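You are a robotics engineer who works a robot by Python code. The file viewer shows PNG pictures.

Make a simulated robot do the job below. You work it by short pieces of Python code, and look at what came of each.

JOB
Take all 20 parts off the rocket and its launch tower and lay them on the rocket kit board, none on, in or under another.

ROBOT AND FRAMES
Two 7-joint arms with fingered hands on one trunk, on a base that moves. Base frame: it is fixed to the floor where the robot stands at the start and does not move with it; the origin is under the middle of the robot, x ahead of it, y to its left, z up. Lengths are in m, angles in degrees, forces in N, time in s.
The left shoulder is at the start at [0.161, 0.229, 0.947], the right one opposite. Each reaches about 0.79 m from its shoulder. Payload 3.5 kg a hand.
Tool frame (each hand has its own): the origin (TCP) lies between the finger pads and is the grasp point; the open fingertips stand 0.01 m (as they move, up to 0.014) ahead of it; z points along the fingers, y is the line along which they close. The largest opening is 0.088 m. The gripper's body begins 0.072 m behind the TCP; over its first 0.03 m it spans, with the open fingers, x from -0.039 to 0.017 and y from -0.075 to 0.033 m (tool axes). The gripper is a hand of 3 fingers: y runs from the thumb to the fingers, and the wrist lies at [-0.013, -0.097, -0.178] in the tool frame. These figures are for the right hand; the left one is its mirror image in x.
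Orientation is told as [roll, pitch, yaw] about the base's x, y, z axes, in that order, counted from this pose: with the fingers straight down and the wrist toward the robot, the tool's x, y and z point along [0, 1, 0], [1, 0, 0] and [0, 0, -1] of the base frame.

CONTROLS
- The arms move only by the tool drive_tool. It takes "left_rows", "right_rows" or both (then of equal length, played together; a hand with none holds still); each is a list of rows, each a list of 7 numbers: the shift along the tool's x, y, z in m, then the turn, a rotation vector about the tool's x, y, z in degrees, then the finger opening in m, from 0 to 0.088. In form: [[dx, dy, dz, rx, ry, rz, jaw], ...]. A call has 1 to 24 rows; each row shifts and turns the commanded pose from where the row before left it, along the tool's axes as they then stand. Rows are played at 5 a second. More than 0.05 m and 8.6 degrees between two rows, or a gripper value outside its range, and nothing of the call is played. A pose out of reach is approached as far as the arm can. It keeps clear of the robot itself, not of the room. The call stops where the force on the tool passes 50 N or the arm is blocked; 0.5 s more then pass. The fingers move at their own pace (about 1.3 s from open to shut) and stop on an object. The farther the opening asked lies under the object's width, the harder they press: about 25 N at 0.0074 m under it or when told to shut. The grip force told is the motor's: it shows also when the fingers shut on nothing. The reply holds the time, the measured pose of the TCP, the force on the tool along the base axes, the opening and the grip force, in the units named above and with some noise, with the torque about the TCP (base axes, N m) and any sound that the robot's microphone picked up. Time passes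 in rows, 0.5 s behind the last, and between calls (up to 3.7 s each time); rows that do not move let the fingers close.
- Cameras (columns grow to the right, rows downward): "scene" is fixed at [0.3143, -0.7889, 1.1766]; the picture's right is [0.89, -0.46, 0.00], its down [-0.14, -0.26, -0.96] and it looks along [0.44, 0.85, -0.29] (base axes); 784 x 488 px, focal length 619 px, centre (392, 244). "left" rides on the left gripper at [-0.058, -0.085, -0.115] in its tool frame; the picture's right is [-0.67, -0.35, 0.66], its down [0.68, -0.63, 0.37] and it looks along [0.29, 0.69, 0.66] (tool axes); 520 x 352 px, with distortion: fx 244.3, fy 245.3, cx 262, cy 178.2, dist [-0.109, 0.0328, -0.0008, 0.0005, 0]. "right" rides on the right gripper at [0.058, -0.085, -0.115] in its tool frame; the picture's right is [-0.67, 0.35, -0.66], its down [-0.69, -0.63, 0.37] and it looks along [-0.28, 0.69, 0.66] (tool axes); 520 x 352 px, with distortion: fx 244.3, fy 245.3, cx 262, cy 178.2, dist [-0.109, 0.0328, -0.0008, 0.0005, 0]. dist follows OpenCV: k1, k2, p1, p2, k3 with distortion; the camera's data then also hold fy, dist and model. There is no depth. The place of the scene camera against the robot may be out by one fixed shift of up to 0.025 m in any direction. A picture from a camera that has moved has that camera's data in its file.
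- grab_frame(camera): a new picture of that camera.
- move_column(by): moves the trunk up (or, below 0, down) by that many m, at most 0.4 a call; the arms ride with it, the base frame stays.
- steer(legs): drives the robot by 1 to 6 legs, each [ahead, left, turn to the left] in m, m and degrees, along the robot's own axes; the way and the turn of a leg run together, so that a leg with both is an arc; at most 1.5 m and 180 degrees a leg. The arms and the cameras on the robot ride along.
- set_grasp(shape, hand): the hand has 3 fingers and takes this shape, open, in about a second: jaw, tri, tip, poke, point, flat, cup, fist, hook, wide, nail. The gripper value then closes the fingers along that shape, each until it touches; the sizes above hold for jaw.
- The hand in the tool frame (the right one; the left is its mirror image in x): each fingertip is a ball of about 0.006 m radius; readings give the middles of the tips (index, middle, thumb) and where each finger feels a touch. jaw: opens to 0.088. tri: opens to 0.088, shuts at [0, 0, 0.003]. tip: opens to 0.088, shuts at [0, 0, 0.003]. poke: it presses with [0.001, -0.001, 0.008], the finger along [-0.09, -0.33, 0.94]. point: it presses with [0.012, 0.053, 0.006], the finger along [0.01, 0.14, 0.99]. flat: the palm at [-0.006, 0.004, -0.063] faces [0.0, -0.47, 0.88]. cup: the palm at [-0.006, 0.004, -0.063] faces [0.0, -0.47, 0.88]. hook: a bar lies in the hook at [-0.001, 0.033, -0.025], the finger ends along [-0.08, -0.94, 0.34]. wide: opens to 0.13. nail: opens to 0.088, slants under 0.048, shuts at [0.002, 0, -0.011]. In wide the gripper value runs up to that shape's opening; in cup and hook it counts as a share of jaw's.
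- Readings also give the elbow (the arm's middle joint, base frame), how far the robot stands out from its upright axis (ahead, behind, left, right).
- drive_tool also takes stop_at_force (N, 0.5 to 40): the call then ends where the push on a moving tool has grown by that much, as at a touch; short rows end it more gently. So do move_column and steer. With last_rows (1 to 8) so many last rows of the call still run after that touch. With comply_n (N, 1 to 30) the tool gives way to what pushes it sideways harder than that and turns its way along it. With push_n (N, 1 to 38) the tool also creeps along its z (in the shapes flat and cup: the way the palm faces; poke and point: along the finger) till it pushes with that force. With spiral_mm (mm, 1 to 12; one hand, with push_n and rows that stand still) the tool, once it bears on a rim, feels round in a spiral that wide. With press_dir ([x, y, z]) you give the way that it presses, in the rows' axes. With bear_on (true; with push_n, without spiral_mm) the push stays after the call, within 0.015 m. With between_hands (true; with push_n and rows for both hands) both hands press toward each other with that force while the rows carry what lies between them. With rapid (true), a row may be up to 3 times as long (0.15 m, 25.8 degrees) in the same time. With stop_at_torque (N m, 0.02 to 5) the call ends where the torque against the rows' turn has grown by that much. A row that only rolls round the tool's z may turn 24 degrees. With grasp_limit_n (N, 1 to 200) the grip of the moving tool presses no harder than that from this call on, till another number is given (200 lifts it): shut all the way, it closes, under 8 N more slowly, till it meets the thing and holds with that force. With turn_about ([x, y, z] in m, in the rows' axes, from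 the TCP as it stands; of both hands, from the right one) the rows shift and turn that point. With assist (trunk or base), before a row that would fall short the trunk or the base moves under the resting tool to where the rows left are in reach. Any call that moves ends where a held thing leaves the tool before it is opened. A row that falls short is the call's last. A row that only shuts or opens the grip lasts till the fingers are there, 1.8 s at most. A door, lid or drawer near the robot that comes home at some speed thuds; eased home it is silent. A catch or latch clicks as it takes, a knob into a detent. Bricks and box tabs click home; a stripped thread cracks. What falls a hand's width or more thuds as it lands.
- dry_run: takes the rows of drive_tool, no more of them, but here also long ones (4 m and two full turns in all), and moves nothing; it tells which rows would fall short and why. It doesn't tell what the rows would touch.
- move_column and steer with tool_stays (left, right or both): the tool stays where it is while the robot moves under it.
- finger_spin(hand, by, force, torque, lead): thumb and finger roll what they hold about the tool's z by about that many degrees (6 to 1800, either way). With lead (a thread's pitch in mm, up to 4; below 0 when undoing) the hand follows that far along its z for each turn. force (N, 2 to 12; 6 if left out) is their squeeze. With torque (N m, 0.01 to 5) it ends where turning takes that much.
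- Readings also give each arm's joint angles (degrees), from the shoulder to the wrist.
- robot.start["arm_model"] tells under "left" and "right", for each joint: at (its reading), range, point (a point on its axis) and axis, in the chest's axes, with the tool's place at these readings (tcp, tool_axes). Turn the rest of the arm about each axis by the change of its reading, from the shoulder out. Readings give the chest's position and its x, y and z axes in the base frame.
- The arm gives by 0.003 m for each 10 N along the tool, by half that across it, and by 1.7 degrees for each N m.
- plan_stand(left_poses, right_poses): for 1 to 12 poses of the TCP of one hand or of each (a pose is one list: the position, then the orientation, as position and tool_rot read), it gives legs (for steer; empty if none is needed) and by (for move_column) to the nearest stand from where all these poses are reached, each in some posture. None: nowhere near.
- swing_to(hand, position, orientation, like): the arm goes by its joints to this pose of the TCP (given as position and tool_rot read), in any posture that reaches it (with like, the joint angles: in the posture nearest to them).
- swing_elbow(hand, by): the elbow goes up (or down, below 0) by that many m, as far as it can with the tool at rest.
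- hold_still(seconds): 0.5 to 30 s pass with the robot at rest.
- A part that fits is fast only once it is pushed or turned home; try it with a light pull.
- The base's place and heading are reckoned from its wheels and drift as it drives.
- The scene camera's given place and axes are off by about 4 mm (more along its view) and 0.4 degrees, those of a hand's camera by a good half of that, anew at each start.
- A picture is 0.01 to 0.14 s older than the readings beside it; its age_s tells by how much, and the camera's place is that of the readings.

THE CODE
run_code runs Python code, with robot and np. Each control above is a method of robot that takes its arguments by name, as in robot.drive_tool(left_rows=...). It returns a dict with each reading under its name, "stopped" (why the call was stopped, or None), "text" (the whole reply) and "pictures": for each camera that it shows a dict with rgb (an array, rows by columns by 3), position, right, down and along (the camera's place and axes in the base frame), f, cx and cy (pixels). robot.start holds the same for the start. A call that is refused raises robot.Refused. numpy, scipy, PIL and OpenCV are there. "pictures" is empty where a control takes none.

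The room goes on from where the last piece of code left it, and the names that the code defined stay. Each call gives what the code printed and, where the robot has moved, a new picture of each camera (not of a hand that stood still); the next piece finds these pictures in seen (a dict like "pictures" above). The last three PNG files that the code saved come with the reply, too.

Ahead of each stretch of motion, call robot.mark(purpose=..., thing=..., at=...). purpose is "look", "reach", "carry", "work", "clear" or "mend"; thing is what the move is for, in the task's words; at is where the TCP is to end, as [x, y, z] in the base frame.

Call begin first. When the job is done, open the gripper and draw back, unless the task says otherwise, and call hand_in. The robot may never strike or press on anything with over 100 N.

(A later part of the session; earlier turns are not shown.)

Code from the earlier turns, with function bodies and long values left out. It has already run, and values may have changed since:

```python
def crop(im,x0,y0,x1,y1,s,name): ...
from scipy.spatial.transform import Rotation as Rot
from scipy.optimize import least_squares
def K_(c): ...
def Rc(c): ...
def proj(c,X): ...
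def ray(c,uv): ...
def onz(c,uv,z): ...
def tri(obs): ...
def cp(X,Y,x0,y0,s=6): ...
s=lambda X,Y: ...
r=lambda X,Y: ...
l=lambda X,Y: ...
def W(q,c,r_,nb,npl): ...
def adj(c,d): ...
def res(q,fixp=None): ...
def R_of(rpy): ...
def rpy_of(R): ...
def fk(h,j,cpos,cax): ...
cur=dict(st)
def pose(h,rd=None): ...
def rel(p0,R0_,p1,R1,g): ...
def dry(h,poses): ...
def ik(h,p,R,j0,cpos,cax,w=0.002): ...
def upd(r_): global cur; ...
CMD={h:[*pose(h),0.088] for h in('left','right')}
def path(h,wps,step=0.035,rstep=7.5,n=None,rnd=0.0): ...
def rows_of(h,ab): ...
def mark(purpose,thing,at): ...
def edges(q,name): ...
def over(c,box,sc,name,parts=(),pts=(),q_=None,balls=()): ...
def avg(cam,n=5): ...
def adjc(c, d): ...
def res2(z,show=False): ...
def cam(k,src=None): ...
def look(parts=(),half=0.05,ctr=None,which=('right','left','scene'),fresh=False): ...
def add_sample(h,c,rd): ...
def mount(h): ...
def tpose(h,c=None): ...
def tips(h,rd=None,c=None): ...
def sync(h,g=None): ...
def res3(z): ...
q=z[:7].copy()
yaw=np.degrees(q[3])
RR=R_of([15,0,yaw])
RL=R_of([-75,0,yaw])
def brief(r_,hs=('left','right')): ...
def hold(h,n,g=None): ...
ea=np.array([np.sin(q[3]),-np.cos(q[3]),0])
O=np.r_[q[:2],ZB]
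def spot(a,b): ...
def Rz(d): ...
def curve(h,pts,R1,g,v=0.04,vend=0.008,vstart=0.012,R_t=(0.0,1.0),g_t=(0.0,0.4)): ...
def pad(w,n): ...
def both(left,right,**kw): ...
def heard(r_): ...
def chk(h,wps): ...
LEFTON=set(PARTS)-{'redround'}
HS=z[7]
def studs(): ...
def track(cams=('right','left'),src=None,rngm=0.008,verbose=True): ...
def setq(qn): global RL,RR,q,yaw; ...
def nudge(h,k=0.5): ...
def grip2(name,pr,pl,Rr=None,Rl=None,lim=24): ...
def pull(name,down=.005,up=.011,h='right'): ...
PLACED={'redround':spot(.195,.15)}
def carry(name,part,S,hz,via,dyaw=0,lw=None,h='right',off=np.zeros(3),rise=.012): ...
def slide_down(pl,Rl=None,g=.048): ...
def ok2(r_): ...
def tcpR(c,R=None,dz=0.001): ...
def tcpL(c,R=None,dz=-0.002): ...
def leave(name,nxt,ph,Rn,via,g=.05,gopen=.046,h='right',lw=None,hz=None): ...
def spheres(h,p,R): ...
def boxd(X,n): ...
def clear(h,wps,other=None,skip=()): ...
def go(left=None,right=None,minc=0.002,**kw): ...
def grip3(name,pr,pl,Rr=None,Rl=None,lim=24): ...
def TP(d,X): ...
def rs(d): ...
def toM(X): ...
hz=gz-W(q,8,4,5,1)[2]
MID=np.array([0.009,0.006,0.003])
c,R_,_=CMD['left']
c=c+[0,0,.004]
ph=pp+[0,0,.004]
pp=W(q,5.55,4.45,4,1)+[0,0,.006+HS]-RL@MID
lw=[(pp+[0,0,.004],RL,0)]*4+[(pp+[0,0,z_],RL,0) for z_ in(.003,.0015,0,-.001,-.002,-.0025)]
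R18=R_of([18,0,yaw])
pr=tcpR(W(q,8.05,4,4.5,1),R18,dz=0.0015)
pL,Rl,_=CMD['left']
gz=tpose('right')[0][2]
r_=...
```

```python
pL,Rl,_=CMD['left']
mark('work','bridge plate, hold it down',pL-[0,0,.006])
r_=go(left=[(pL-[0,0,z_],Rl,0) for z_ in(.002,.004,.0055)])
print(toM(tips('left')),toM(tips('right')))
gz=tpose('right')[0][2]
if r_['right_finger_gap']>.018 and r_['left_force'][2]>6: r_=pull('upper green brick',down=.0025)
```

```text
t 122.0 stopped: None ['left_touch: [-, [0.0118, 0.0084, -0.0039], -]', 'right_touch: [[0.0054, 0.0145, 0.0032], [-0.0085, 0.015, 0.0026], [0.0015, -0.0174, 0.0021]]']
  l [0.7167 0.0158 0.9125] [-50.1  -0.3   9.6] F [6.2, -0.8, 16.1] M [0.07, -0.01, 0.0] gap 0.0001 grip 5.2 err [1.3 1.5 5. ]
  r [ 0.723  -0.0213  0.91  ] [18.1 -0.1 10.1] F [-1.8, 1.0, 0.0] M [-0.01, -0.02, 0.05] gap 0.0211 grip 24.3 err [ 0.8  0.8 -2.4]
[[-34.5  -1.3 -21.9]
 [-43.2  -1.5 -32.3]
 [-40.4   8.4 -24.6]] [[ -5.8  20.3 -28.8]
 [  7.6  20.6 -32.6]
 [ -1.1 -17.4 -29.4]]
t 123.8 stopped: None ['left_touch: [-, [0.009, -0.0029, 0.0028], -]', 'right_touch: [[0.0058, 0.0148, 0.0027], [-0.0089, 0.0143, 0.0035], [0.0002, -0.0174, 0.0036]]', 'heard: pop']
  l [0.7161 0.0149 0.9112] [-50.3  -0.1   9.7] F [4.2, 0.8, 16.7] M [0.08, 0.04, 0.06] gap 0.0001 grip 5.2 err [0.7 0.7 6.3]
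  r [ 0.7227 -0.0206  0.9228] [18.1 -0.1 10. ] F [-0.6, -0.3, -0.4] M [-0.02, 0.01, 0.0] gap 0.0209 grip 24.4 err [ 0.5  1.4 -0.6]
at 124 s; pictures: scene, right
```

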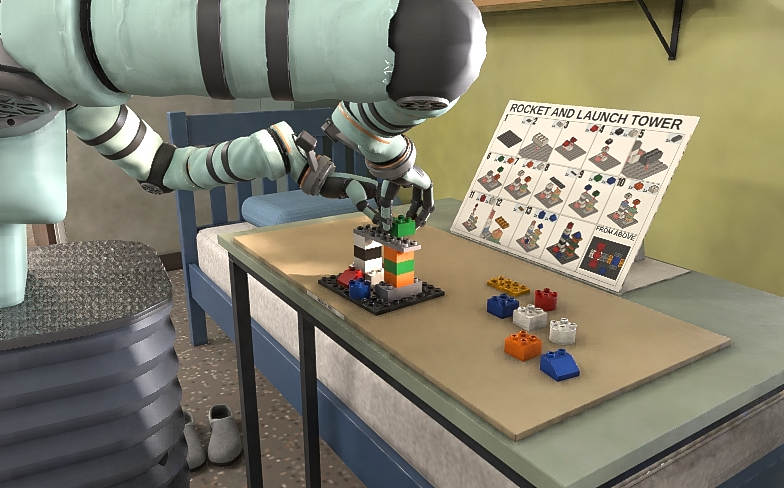

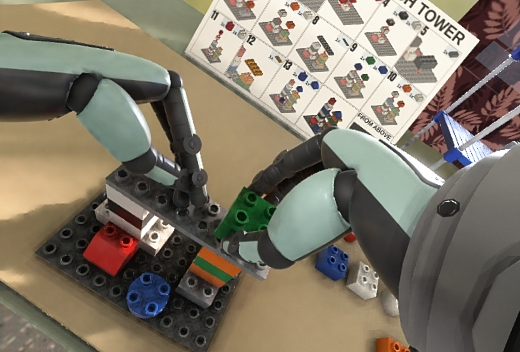

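```python
hz=gz-W(q,8,4,4,1)[2]; print(hz)
LEFTON.discard('green5'); R_=CMD['left'][1]; LROLL=-75; setq(track())
pl=tcpL(W(q,2.9,4,3.5,0)); c=CMD['left'][0]
top=W(q,4.6,4,4,1)+[0,0,.028]
lw=[(c+[0,0,.006],R_,0),(c+[0,0,.014],R_,0.01),(c+[0,0,.022],R_,.052)]
save=CMD['left']; CMD['left']=list(lw[-1])
lw+=[(w[0],w[1],.052,w[3]) for w in curve('left',[top+[0,0,.004],W(q,3.3,4,4,1)+[0,0,.026],pl+[0,0,.015],pl],RL,.052,v=.01,vstart=.005,vend=.004,R_t=(0.1,1))]
CMD['left']=save
print(len(lw)); print(toM(np.array([w[0] for w in lw])))
```

```text
0.011299990874670263
track ('right', 'left') [-1.5 -1.6] -0.27 score 38.7 at0 17.0
13
[[-37.6   2.8 -25.9]
 [-37.6   2.8 -17.9]
 [-37.6   2.8  -9.9]
 [-43.2   1.5  -7.7]
 [-52.    0.1  -6.2]
 [-61.2  -0.3  -7.1]
 [-70.   -0.3  -9.7]
 [-76.7   0.4 -15.6]
 [-80.2   1.  -24.1]
 [-82.3   1.4 -33.1]
 [-82.9   1.5 -42.3]
 [-82.9   1.5 -50.2]
 [-82.9   1.5 -55. ]]
at 124 s; pictures: none, as the robot has not moved
```

```python
r_=carry('upper green brick','green5',spot(.231,.015),hz,[W(q,12,4.5,6,1)+[0,0,.003]],dyaw=-3,lw=lw)
```

```text
11 [22, 29, 29, 27, 27]
  clearance left (np.float64(0.024), 'bridge', 7, 0) (np.float64(0.035), 'hand', [0, 0], 0)
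  clearance right (np.float64(0.046), 'board', 7, 12) (np.float64(0.035), 'hand', [0, 0], 0)
t 127.0 stopped: None ['right_touch: [[0.0047, 0.0138, 0.0028], [-0.01, 0.0151, 0.0045], [0.0012, -0.0172, 0.0032]]']
  l [0.7056 0.0588 0.8833] [-75.1   0.    9.3] F [0.0, -1.3, 0.8] M [-0.01, 0.01, -0.03] gap 0.0531 grip 0.0 err [-1.   0.1  1.4]
  r [ 0.7685 -0.1988  0.8217] [17.9 -0.2  6.9] F [-0.3, 0.1, 3.9] M [-0.05, -0.02, 0.03] gap 0.0211 grip 23.6 err [ 2.8 -0.5  1.7]
at 127 s; pictures: scene, right, left
```

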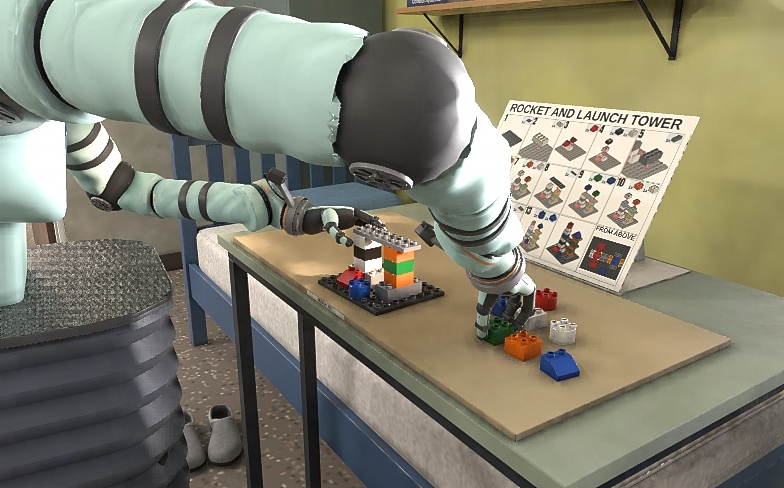

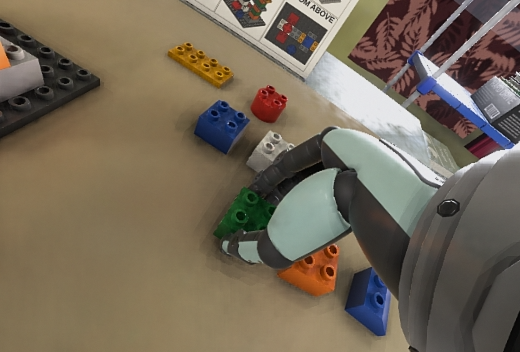

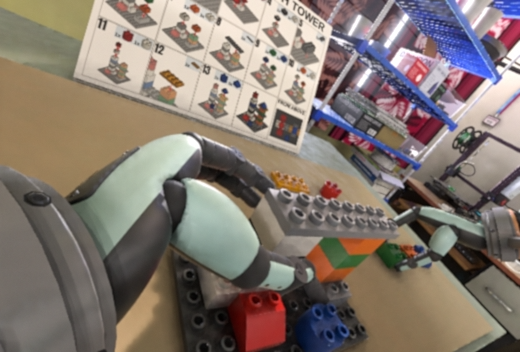

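```python
ZB=0.8099; O[2]=ZB
R5=R_of([4,0,yaw]); pr=tcpR(W(q,4.4,4,4,.5),R5,dz=-0.002); print(clear('right',[(pr,R5)]))
r_=leave('upper green brick','grey bridge plate',pr+[0,0,.002],R5,[W(q,10,4,6,1)+[0,0,.003],pr+[0,-.006,.036]])
setq(track()); print(toM(tips('left')),toM(tips('right')),toM([W(q,4,3,4,0),W(q,4,3,4,1)]))
look(['bridge'],half=.05)
```

```text
((np.float64(0.032), 'bridge', 7, 0), (np.float64(0.042), 'hand', [0, 0], 0))
  clearance right (np.float64(0.034), 'bridge', 7, 10) (np.float64(0.043), 'hand', [0, 0], 10)
t 131.5 stopped: None []
  l [0.7059 0.0603 0.883 ] [-75.1   0.1   9.4] F [-0.3, -0.5, 0.2] M [0.03, 0.03, -0.01] gap 0.0531 grip 0.1 err [-0.7  1.7  1.1]
  r [0.7099 0.0341 0.8971] [ 3.7 -0.1  9.6] F [-0.3, 0.3, 0.4] M [0.01, -0.01, -0.01] gap 0.0498 grip 0.1 err [-0.9  0.3 -1.2]
track ('right', 'left') [-1.4  0.4] 0.24 score 41.3 at0 24.6
[[-79.1  34.1 -50.2]
 [-82.5  34.4 -63.5]
 [-81.5 -30.2 -54.7]] [[-62.7  32.6 -41.8]
 [-48.8  32.9 -43.2]
 [-57.5 -29.9 -41.3]] [[-63.1 -15.8 -44.1]
 [-63.1 -15.8 -38.2]]
at 132 s; pictures: scene, right, a.png
```

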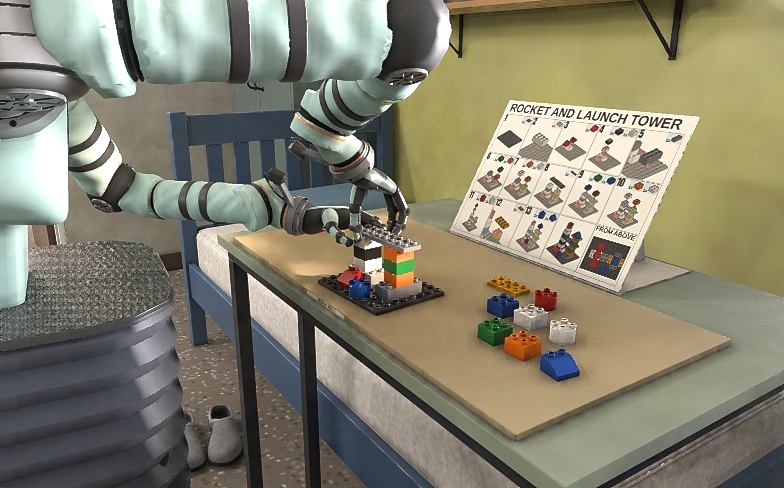

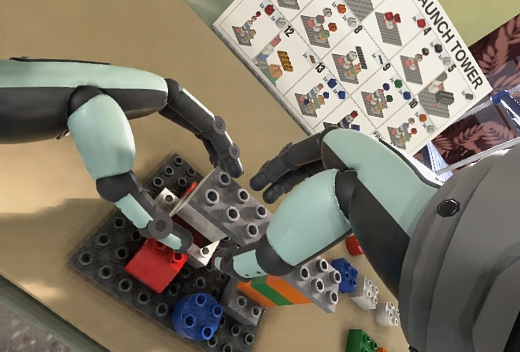

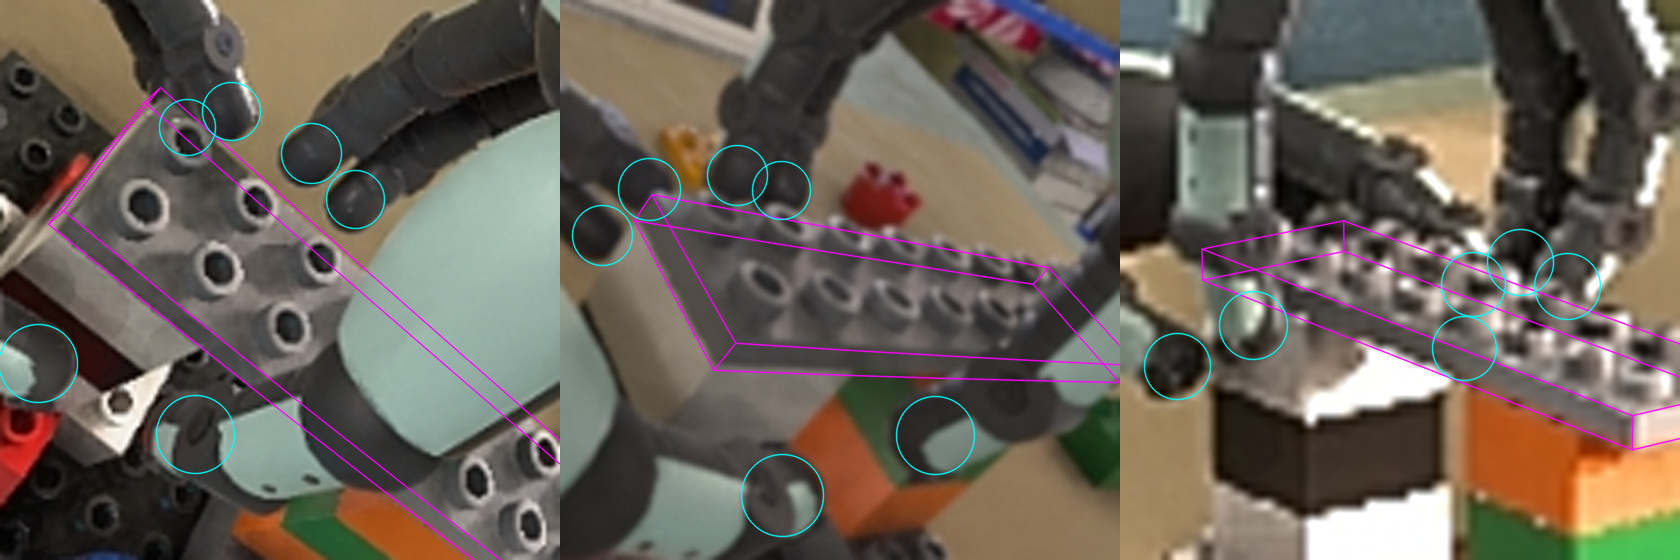

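```python
nudge('right',.7); nudge('left',.6); R5=R_of([3,0,yaw])
r_=grip3('grey bridge plate',tcpR(W(q,4.4,4,4,.5),R5,dz=-0.0026),tcpL(W(q,2.9,4,3.5,0)),Rr=R5)
print(toM(tips('left')),toM(tips('right'))); gz=tpose('right')[0][2]
```

```text
t 133.7 stopped: None ['left_mean force: [0.43, -0.72, 0.62]', 'left_touch: [[-0.0034, 0.0148, 0.0037], [0.0105, 0.0142, 0.0035], [0.0, -0.017, 0.0021]]', 'right_mean force: [-0.16, 0.45, -0.13]', 'right_touch: [[0.0059, 0.013, 0.0038], [-0.0105, 0.0143, 0.0032], [-0.0003, -0.0173, 0.0016]]']
  l [0.7047 0.059  0.8823] [-75.2   0.1   9.8] F [0.7, -0.7, 2.2] M [-0.02, -0.08, -0.01] gap 0.0218 grip 23.8 err [-0.4 -0.1  0.5]
  r [0.71   0.0353 0.8941] [ 3.  -0.2  9.6] F [-0.1, -0.6, 0.1] M [0.02, -0.05, 0.01] gap 0.0217 grip 24.6 err [ 0.7  1.1 -1.6]
[[-79.2  18.2 -52.7]
 [-82.2  19.  -65.2]
 [-81.4 -19.  -54.5]] [[-64.7  19.2 -45.4]
 [-49.6  20.6 -46.7]
 [-59.  -18.6 -44.7]]
at 134 s; pictures: scene, right, left
```

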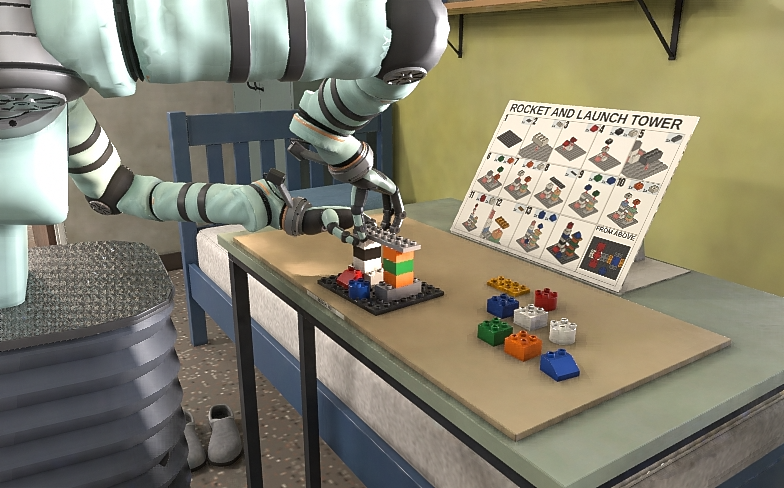

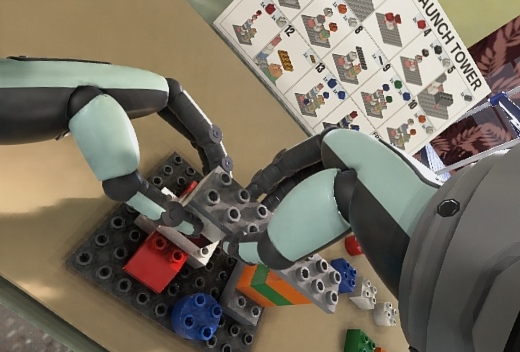

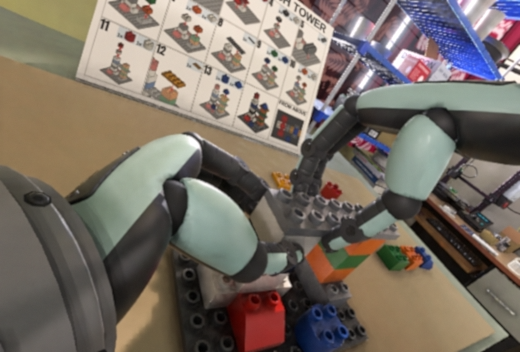

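```python
pR,Rr,_=CMD['right']; pL,Rl,_=CMD['left']; e1=np.array([np.sin(q[3]),-np.cos(q[3]),0])
mark('work','grey bridge plate, pull it off',pR+[0,0,.012])
r_=go(left=[(pL-[0,0,.007*f_],Rl,0) for f_ in(.4,.8,1,1,1,1)],right=[(pR+[0,0,.006*f_]-e1*.001*f_,Rr,0) for f_ in(0,.15,.35,.57,.8,1)])
print(toM(tips('left')),toM(tips('right')))
Pn={k:avg(k,2) for k in('scene','right','left')}
over(cam('scene',Pn),(330,205,450,320),8,'a.png',[])
```

```text
t 135.3 stopped: None ['left_touch: [[-0.0037, 0.0147, 0.0024], [0.0083, 0.0135, 0.0036], [-0.0012, -0.0177, 0.0018]]', 'right_touch: [[0.0058, 0.0151, 0.003], [-0.0097, 0.0148, 0.0048], [0.0, -0.0167, 0.0032]]']
  l [0.7045 0.0598 0.8798] [-75.6  -0.3   9.7] F [-0.4, 1.2, 15.6] M [-0.04, -0.16, -0.03] gap 0.0217 grip 23.8 err [-0.6  0.7  4.9]
  r [0.7095 0.0355 0.8978] [ 3.  -0.1  9.5] F [1.2, -1.4, -11.0] M [0.01, -0.02, -0.03] gap 0.0214 grip 23.6 err [ 0.3  0.3 -3.9]
[[-79.7  18.4 -53.6]
 [-82.4  19.1 -66.5]
 [-81.9 -18.7 -56.7]] [[-64.9  18.6 -41.7]
 [-49.2  20.2 -43.7]
 [-58.4 -17.8 -41.7]]
at 135 s; pictures: scene, a.png
```

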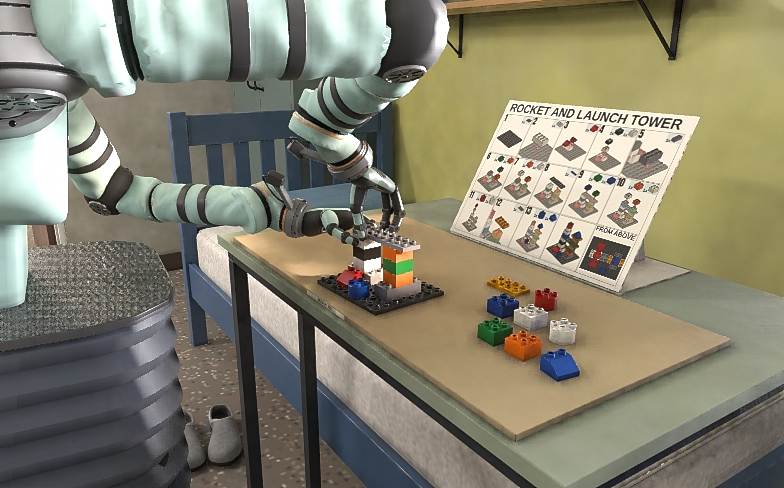

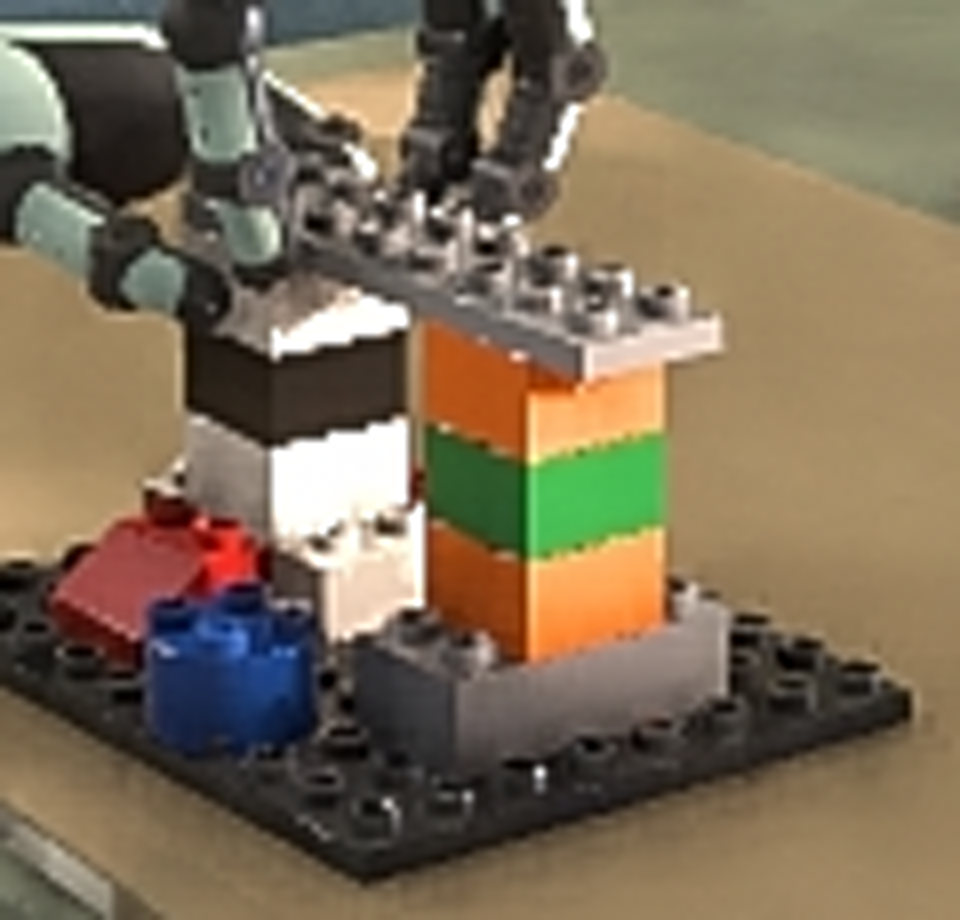

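```python
pR,Rr,_=CMD['right']; pL,Rl,_=CMD['left']
r_=go(left=[(pL-[0,0,.002*f_],Rl,0) for f_ in(.6,1,1)],right=[(pR+[0,0,.002*f_],Rr,0) for f_ in(.3,.65,1)])
print(toM(tips('left')),toM(tips('right')))
Pn={k:avg(k,2) for k in('scene','right','left')}
over(cam('scene',Pn),(330,205,450,320),8,'a.png',[])
```

```text
t 136.2 stopped: None ['left_touch: [[-0.0038, 0.0149, 0.003], [0.0085, 0.0139, 0.0029], [-0.0023, -0.0168, 0.0017]]', 'right_touch: [[0.0058, 0.0147, 0.003], [-0.0098, 0.0153, 0.0038], [-0.0002, -0.0169, 0.002]]', 'heard: pop, pop']
  l [0.7044 0.06   0.8792] [-75.7  -0.3   9.8] F [2.3, 0.8, 17.9] M [-0.02, -0.23, 0.0] gap 0.0214 grip 23.7 err [-0.7  1.   6.3]
  r [0.71   0.0351 0.9036] [ 3.2 -0.3  9.6] F [0.7, -1.1, -1.8] M [0.08, 0.0, -0.01] gap 0.021 grip 24.2 err [ 0.8 -0.1 -0.1]
[[-80.   18.4 -54.1]
 [-83.7  18.3 -67.5]
 [-81.2 -18.6 -55.7]] [[-64.5  19.1 -35.8]
 [-48.8  20.7 -37.9]
 [-57.9 -17.3 -36. ]]
at 136 s; pictures: scene, right, a.png
```

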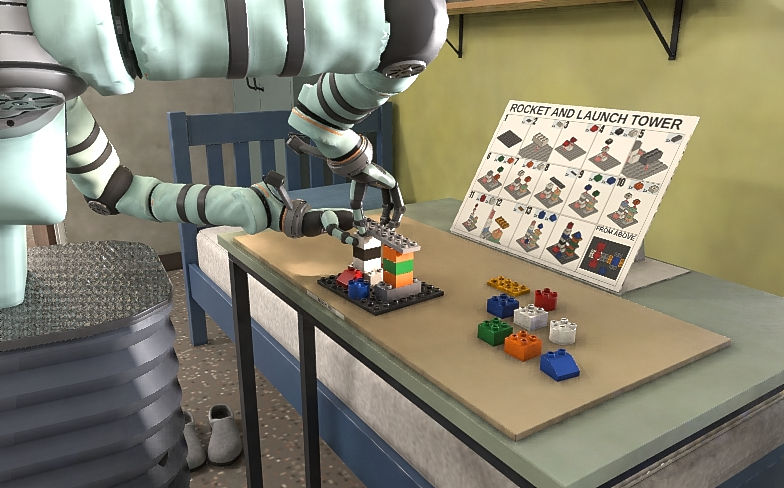

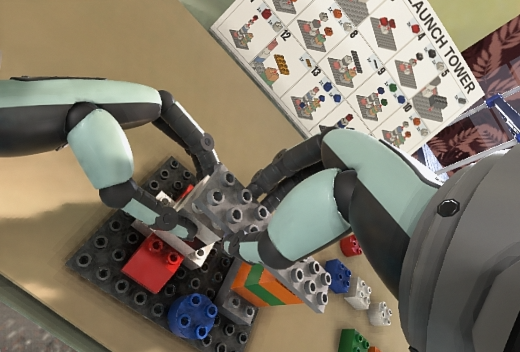

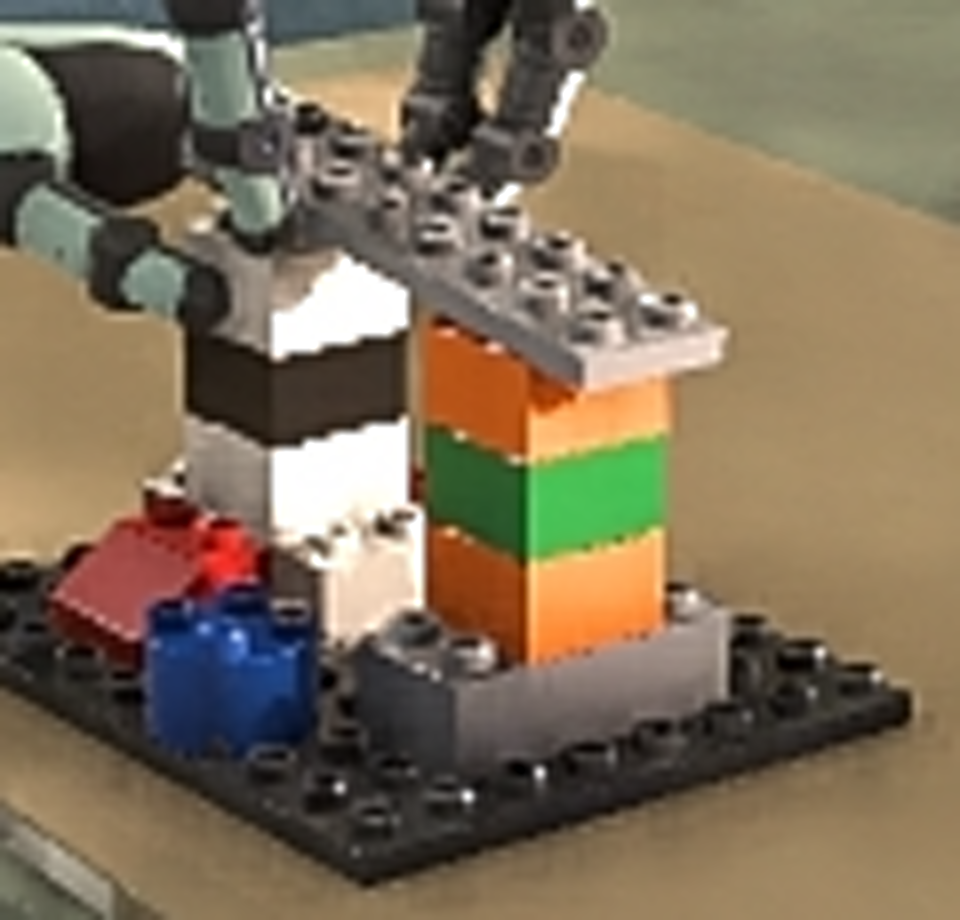

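```python
pR,Rr,_=CMD['right']; e2=np.array([np.cos(q[3]),np.sin(q[3]),0])
def Rax(ax,d_): return Rot.from_rotvec(np.array(ax)*np.radians(d_)).as_matrix()
r_=go(right=[(pR+[0,0,.007*f_],Rax(e2,-7*g_)@Rr,0) for f_,g_ in((0.05,.3),(.15,.6),(.35,.85),(.65,1),(1,1))])
print(toM(tips('right')))
Pn={k:avg(k,2) for k in('scene','right','left')}
over(cam('scene',Pn),(330,195,450,320),8,'a.png',[])
```

```text
t 137.4 stopped: None ['left_touch: [[-0.0049, 0.0144, 0.0024], [0.0091, 0.0137, 0.0032], [-0.0022, -0.0166, 0.0026]]', 'right_touch: [[0.0061, 0.0152, 0.003], [-0.0098, 0.015, 0.0037], [0.0007, -0.0168, 0.0019]]']
  l [0.7044 0.0601 0.879 ] [-75.7  -0.3   9.7] F [1.2, 0.4, 17.7] M [0.0, -0.16, -0.03] gap 0.0214 grip 23.9 err [-0.7  1.   6.2]
  r [0.7094 0.0346 0.9098] [-3.7 -0.1  9.7] F [0.8, -1.0, -1.6] M [0.09, -0.02, 0.03] gap 0.021 grip 23.7 err [ 0.2 -0.6 -0.8]
[[-63.8  18.4 -30.3]
 [-48.   19.9 -30.5]
 [-58.7 -18.5 -28.5]]
at 137 s; pictures: scene, right, a.png
```

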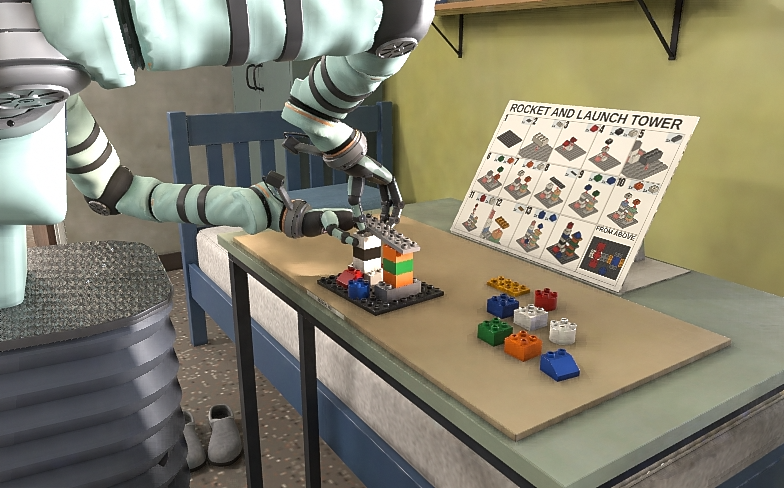

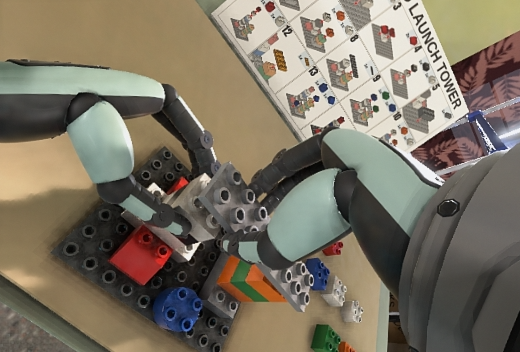

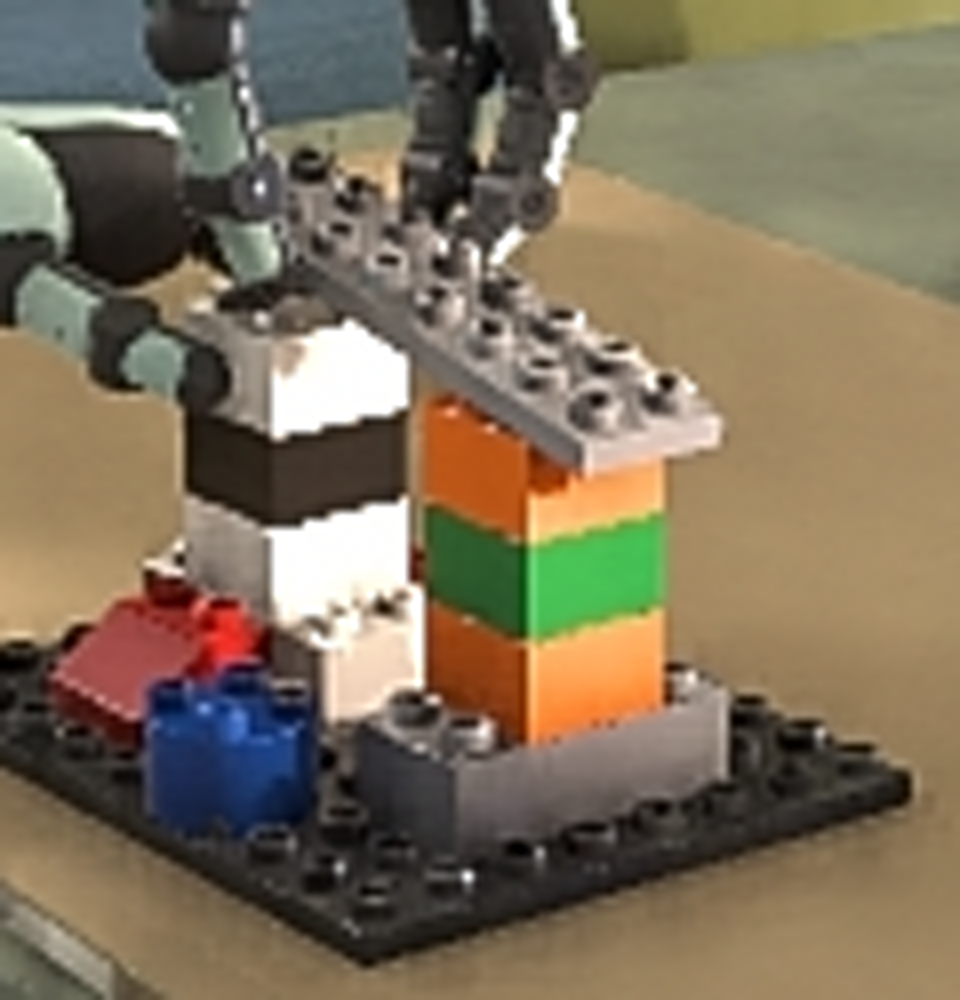

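```python
piv=W(q,9,4,4,0); pR,Rr,_=CMD['right']
r_=go(right=[(piv+Rax(e2,a_)@(pR-piv)+e1*.0005,Rax(e2,a_)@Rr,0) for a_ in(2,5,8,11)])
print(toM(tips('right')))
Pn={k:avg(k,2) for k in('scene','right','left')}
over(cam('scene',Pn),(330,185,450,310),8,'a.png',[])
```

```text
t 139.1 stopped: None ['left_touch: [[-0.004, 0.0141, 0.0028], [0.0091, 0.0137, 0.0031], [-0.0018, -0.0174, 0.0017]]', 'right_touch: [[0.0065, 0.0153, 0.0034], [-0.0092, 0.0136, 0.0023], [0.0015, -0.0171, 0.002]]']
  l [0.7044 0.0601 0.879 ] [-75.7  -0.3   9.7] F [0.1, 0.9, 15.7] M [-0.02, -0.21, -0.08] gap 0.0214 grip 24.2 err [-0.7  1.   6.1]
  r [0.7112 0.0303 0.9248] [ 7.   0.1 10. ] F [-0.2, -0.2, -0.7] M [-0.03, 0.01, -0.01] gap 0.0209 grip 23.9 err [1.1 0.3 0.3]
[[-59.9  19.4 -14.3]
 [-44.7  20.5 -16.3]
 [-55.7 -17.7 -13.8]]
at 139 s; pictures: scene, right, a.png
```

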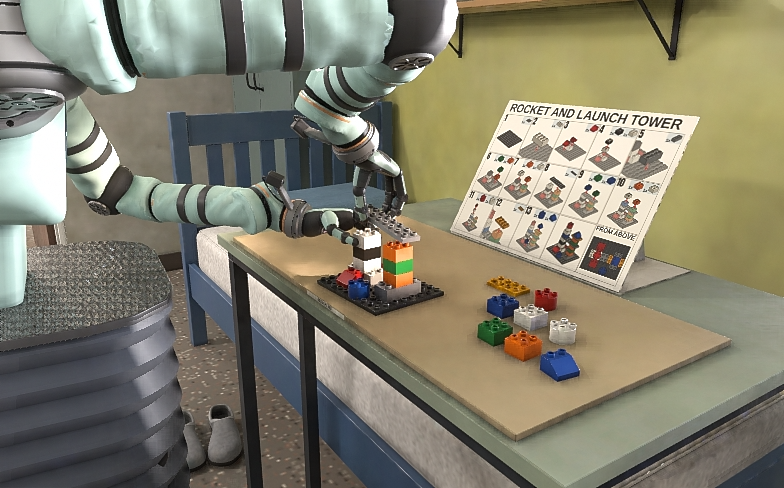

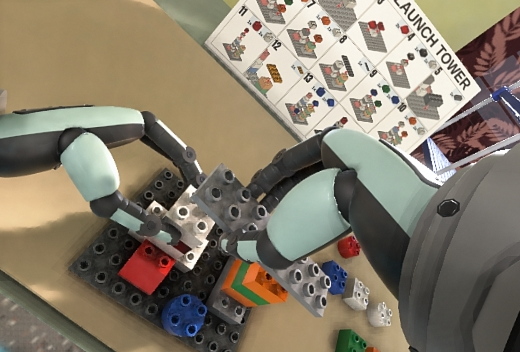

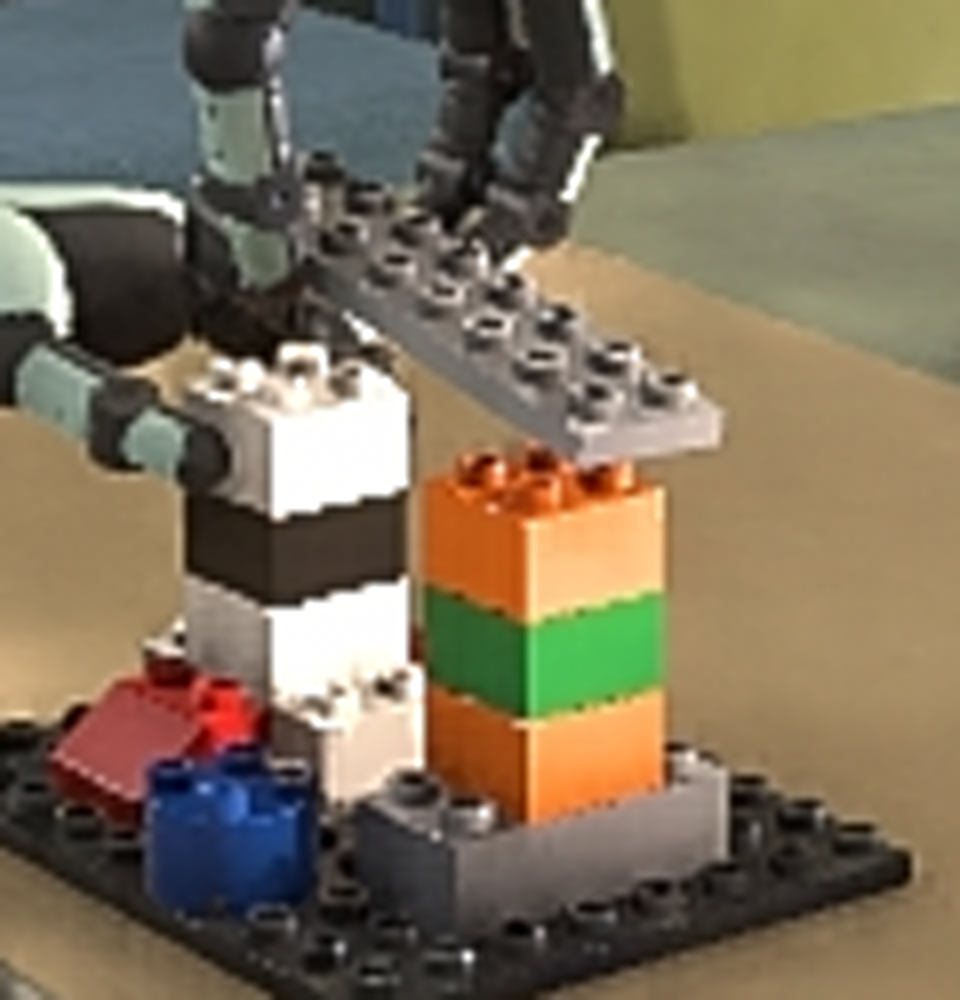

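```python
LEFTON.discard('bridge'); setq(track())
over(cam('right',Pn),(180,150,340,330),6,'a.png',[])
over(cam('left',Pn),(240,110,440,310),5,'b.png',[])
```

```text
track ('right', 'left') [-0.6  1. ] -0.05 score 32.5 at0 26.3
at 139 s; pictures: a.png, b.png
```

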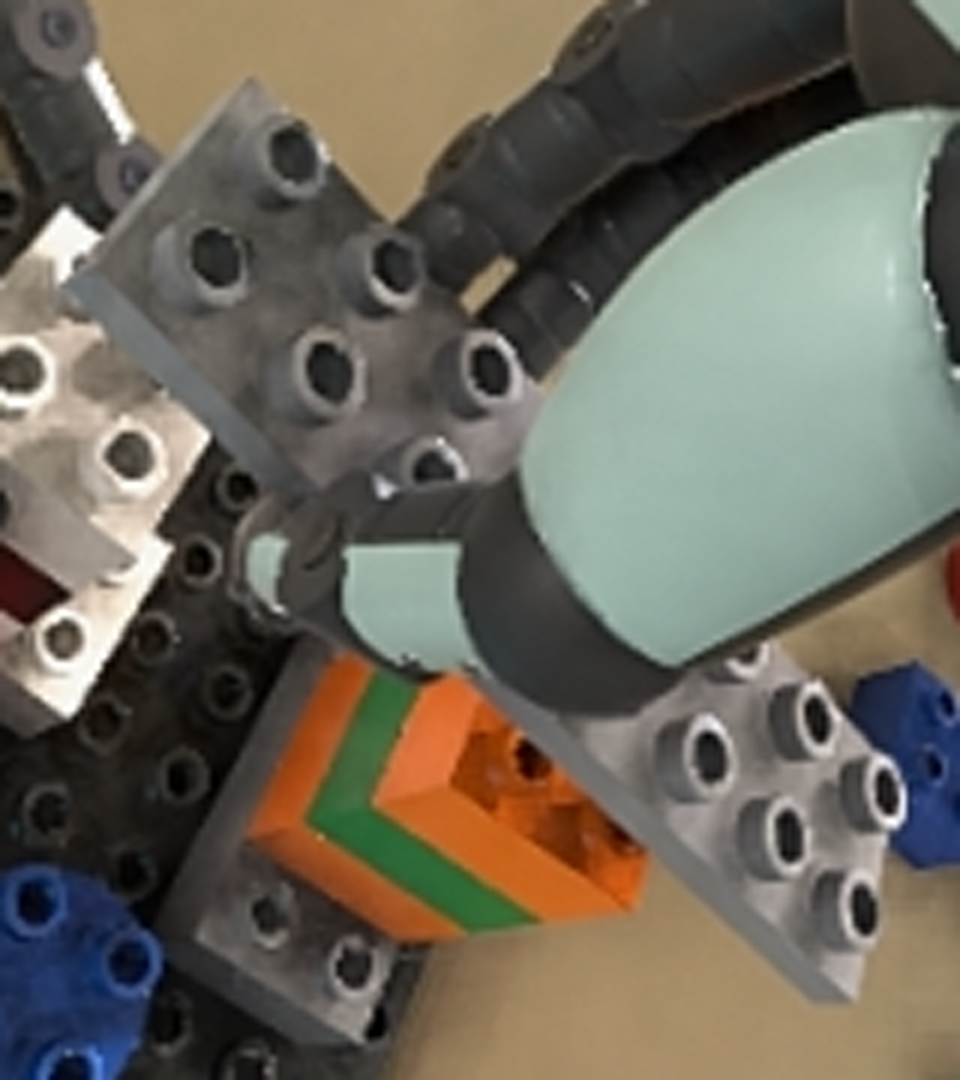

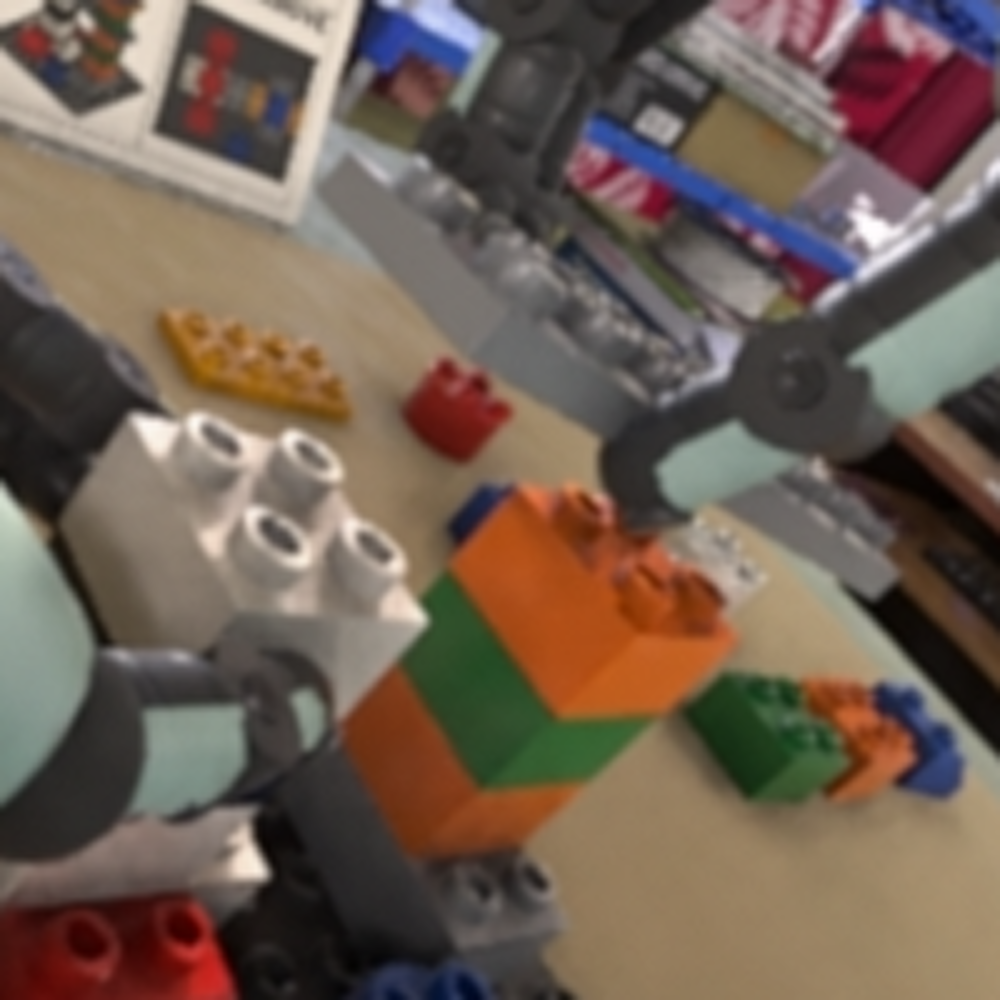

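```python
C0=W(q,6,4,4,.5)
orr=[((294,153),(2.5,4.5)),((216,260),(2.5,3.5)),((396,267),(3.5,4.5)),((330,372),(3.5,3.5)),((490,370),(4.5,4.5)),((708,755),(7.5,3.5)),((815,718),(8.5,4.5)),((785,836),(8.5,3.5)),((885,795),(9.5,4.5)),((861,908),(9.5,3.5))]
def rs(d):
    o=[]
    for uv,m in orr: o+=list(proj(cam('right',Pn),TP(d,W(q,*m,4,1)+[0,0,HS]))[0]-cp(*uv,180,150))
    for uv,m in [((350,152),(2,5,4,1)),((510,312),(2,3,4,1)),((478,357),(2,3,4,0)),((903,572),(10,3,4,1))]: o+=list(.6*(proj(cam('left',Pn),TP(d,W(q,*m)))[0]-cp(*uv,240,110,5)))
    return o
f=least_squares(rs,np.r_[0,0,.02,.2,0,0],x_scale=.01); d=f.x; print(d[:3]*1000,np.degrees(d[3:]),np.abs(f.fun).max())
Rd=Rot.from_rotvec(d[3:]); pT,RT=tpose('right')
print('tips in plate frame',toM(C0+Rd.inv().apply(tips('right')-C0-d[:3])))
Rlev=Rd.inv().as_matrix()@CMD['right'][1]; offT=Rd.inv().apply(pT-C0-d[:3]); print(rpy_of(Rlev),offT)
S=spot(.005,.150); Rp=Rz(-3)@Rlev; pS=S+Rz(-3)@offT*[1,1,0]+[0,0,.0112]; print(pS,chk('right',[(pS,Rp)]),clear('right',[(pS,Rp)]))
print(PLACED['yellow'],S,S+ea*.063,(pS+np.array(cur['right_fingertips'])@Rp.T)[:,2]-.006-ZB)
```

```text
[-0.29157048 -4.63792346 23.31212019] [ 9.54795411  4.23357237 -0.9510699 ] 1.8870998121240632
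tips in plate frame [[-63.9  20.3 -42.3]
 [-48.6  21.8 -41.7]
 [-59.1 -16.7 -42.7]]
[-3.15496942 -2.45435571 10.94347104] [-0.00092634  0.02633318  0.00142491]
[0.87123698 0.06942567 0.8211    ] ['!'] ((np.float64(0.051), 'board', 7, 0), (np.float64(0.026), 'hand', [0, 7], 0))
[ 0.89015357 -0.06835965  0.8095    ] [0.87078387 0.04308009 0.8099    ] [ 0.87881806 -0.01940552  0.8099    ] [0.00259681 0.00328569 0.00212582]
at 139 s; pictures: none, as the robot has not moved
```

```python
S=spot(.015,.122); Rp=Rz(-3)@Rlev; pS=S+Rz(-3)@offT*[1,1,0]+[0,0,.0098]; c=CMD['right'][0]
wr=curve('right',[c+[0,0,.01],c+[.05,.005,.016],pS+[-.015,-.004,.095],pS+[0,0,.04],pS],Rp,0,vend=.003,R_t=(0,.45),v=.03)
print(chk('right',wr[1::2]+wr[-1:]))
pl=tcpL(W(q,3,4,2.5,0)); lw=slide_down(pl); lw=[(CMD['left'][0]+[0,0,.004],CMD['left'][1],0)]+[(w[0]+([0,0,.004] if i<3 else 0),w[1],w[2]) for i,w in enumerate(lw)]
print(clear('left',lw,wr),clear('right',wr,lw))
mark('carry','grey bridge plate',pS)
if '!' not in chk('right',wr[-1:]):
    r_=go(left=pad(lw,len(wr)),right=wr,rstep=8.5); PLACED['bridge']=S
```

```text
[30, 37, 36, 31, 29, 28]
((np.float64(0.026), 'white4', 7, 7), (np.float64(0.038), 'hand', [7, 0], 7)) ((np.float64(0.032), 'white4', 0, 10), (np.float64(0.018), 'hand', [0, 7], 10))
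  clearance left (np.float64(0.026), 'white4', 7, 10) (np.float64(0.018), 'hand', [7, 0], 10)
  clearance right (np.float64(0.032), 'white4', 0, 10) (np.float64(0.018), 'hand', [0, 7], 10)
t 142.3 stopped: None ['right_touch: [[0.006, 0.0151, 0.0024], [-0.0081, 0.0141, 0.0029], [0.002, -0.0177, 0.0029]]']
  l [0.705  0.0579 0.8622] [-75.2   0.1   9.7] F [0.8, 0.0, -0.1] M [0.05, 0.02, -0.01] gap 0.0471 grip 0.2 err [ 0.3 -0.6 -0.6]
  r [0.8455 0.0569 0.8202] [-3.1 -2.3  8.1] F [0.9, 0.5, 0.5] M [0.04, 0.04, -0.02] gap 0.0211 grip 24.0 err [0.8 1.  0.5]
at 142 s; pictures: scene, right, left
```

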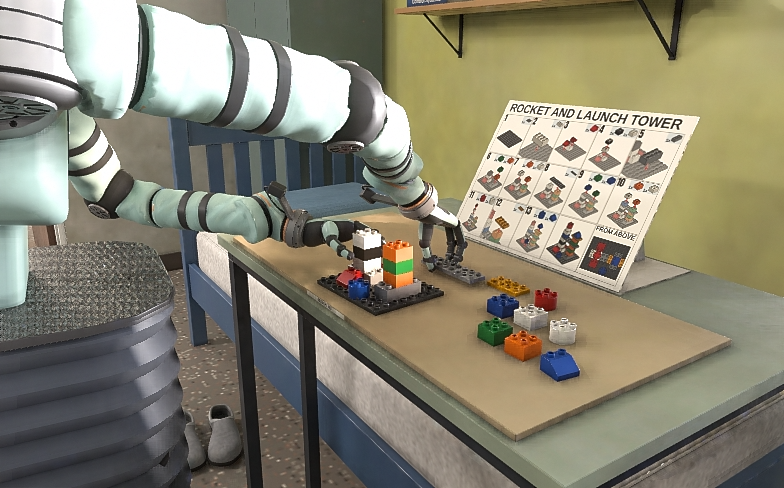

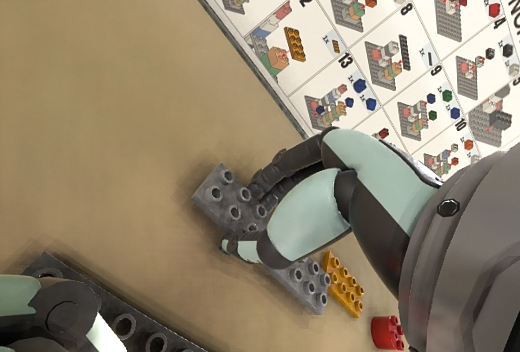

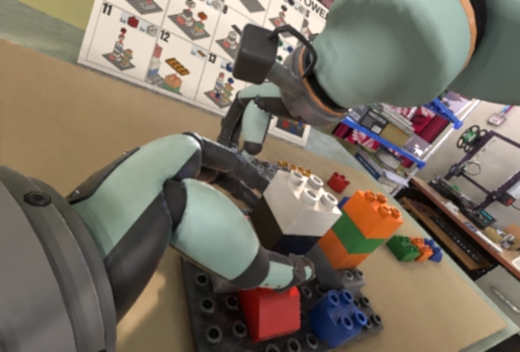

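```python
pr=tcpR(W(q,3,4,3.5,0),dz=0.002); print(clear('right',[(pr,RR)])); c=CMD['right'][0]
r_=leave('grey bridge plate','white brick under the bridge',pr+[0,0,.004],RR,[c+[-.04,0,.1],pr+[0.015,0,.045]])
setq(track()); nudge('right',.7); nudge('left',.5)
r_=grip3('white brick under the bridge',tcpR(W(q,3,4,3.5,0),dz=0.002),tcpL(W(q,3,4,2.5,0),dz=-.0012))
gz=tpose('right')[0][2]; print(toM(tips('left')),toM(tips('right')))
if ok2(r_): r_=pull('white brick',up=.013)
```

```text
((np.float64(0.028), 'white4', 7, 0), (np.float64(0.053), 'hand', [0, 0], 0))
  clearance right (np.float64(0.031), 'white4', 7, 8) (np.float64(0.032), 'hand', [0, 7], 0)
t 147.2 stopped: None []
  l [0.7051 0.0576 0.8621] [-75.2   0.2   9.7] F [0.3, -0.1, 0.1] M [0.0, -0.02, 0.04] gap 0.0471 grip 0.1 err [ 0.4 -0.9 -0.6]
  r [0.7056 0.0568 0.8951] [15.   0.1  9.6] F [0.1, 0.3, 0.1] M [0.0, -0.01, 0.0] gap 0.0498 grip 0.1 err [0.5 0.4 3.2]
track ('right', 'left') [-0.7 -0. ] 0.21 score 32.3 at0 30.1
t 149.3 stopped: None ['left_mean force: [-0.83, -0.66, 0.38]', 'left_touch: [[-0.0045, 0.0134, 0.0027], [0.0087, 0.014, 0.0027], [0.0003, -0.0175, 0.0024]]', 'right_mean force: [0.91, 0.6, 0.0]', 'right_touch: [[0.0049, 0.0154, 0.0039], [-0.0105, 0.0143, 0.0036], [0.0, -0.0167, 0.0024]]']
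  l [0.7054 0.0595 0.863 ] [-74.7  -0.1   9.7] F [-2.1, -0.8, 0.4] M [-0.01, -0.02, 0.01] gap 0.0213 grip 24.3 err [ 1.5  1.1 -0.6]
  r [0.7061 0.0554 0.8869] [15.   0.1 10.1] F [0.9, 1.2, -0.6] M [-0.01, -0.06, 0.0] gap 0.0212 grip 24.2 err [ 1.9 -1.  -1. ]
[[-78.   20.7 -71. ]
 [-81.6  21.1 -83.1]
 [-80.6 -18.3 -74.8]] [[-83.9  20.9 -52.6]
 [-68.9  22.3 -55.4]
 [-78.3 -17.1 -51.6]]
t 150.9 stopped: None ['left_touch: [[-0.0048, 0.0148, 0.0025], [0.0075, 0.0137, 0.0022], [-0.0009, -0.0168, 0.0022]]', 'right_touch: [[0.0052, 0.0149, 0.0047], [-0.0098, 0.0156, 0.0027], [0.0002, -0.017, 0.0019]]', 'heard: pop']
  l [0.7037 0.0588 0.8616] [-75.   -0.3   9.8] F [-1.5, 0.3, 7.7] M [0.01, -0.07, -0.02] gap 0.0212 grip 24.3 err [-0.2  0.4  3. ]
  r [0.7035 0.0555 0.8988] [15.   0.2 10. ] F [0.3, 0.4, 0.0] M [0.01, 0.04, -0.02] gap 0.0211 grip 23.9 err [-0.7 -0.9 -2.1]
at 151 s; pictures: scene, right, left
```

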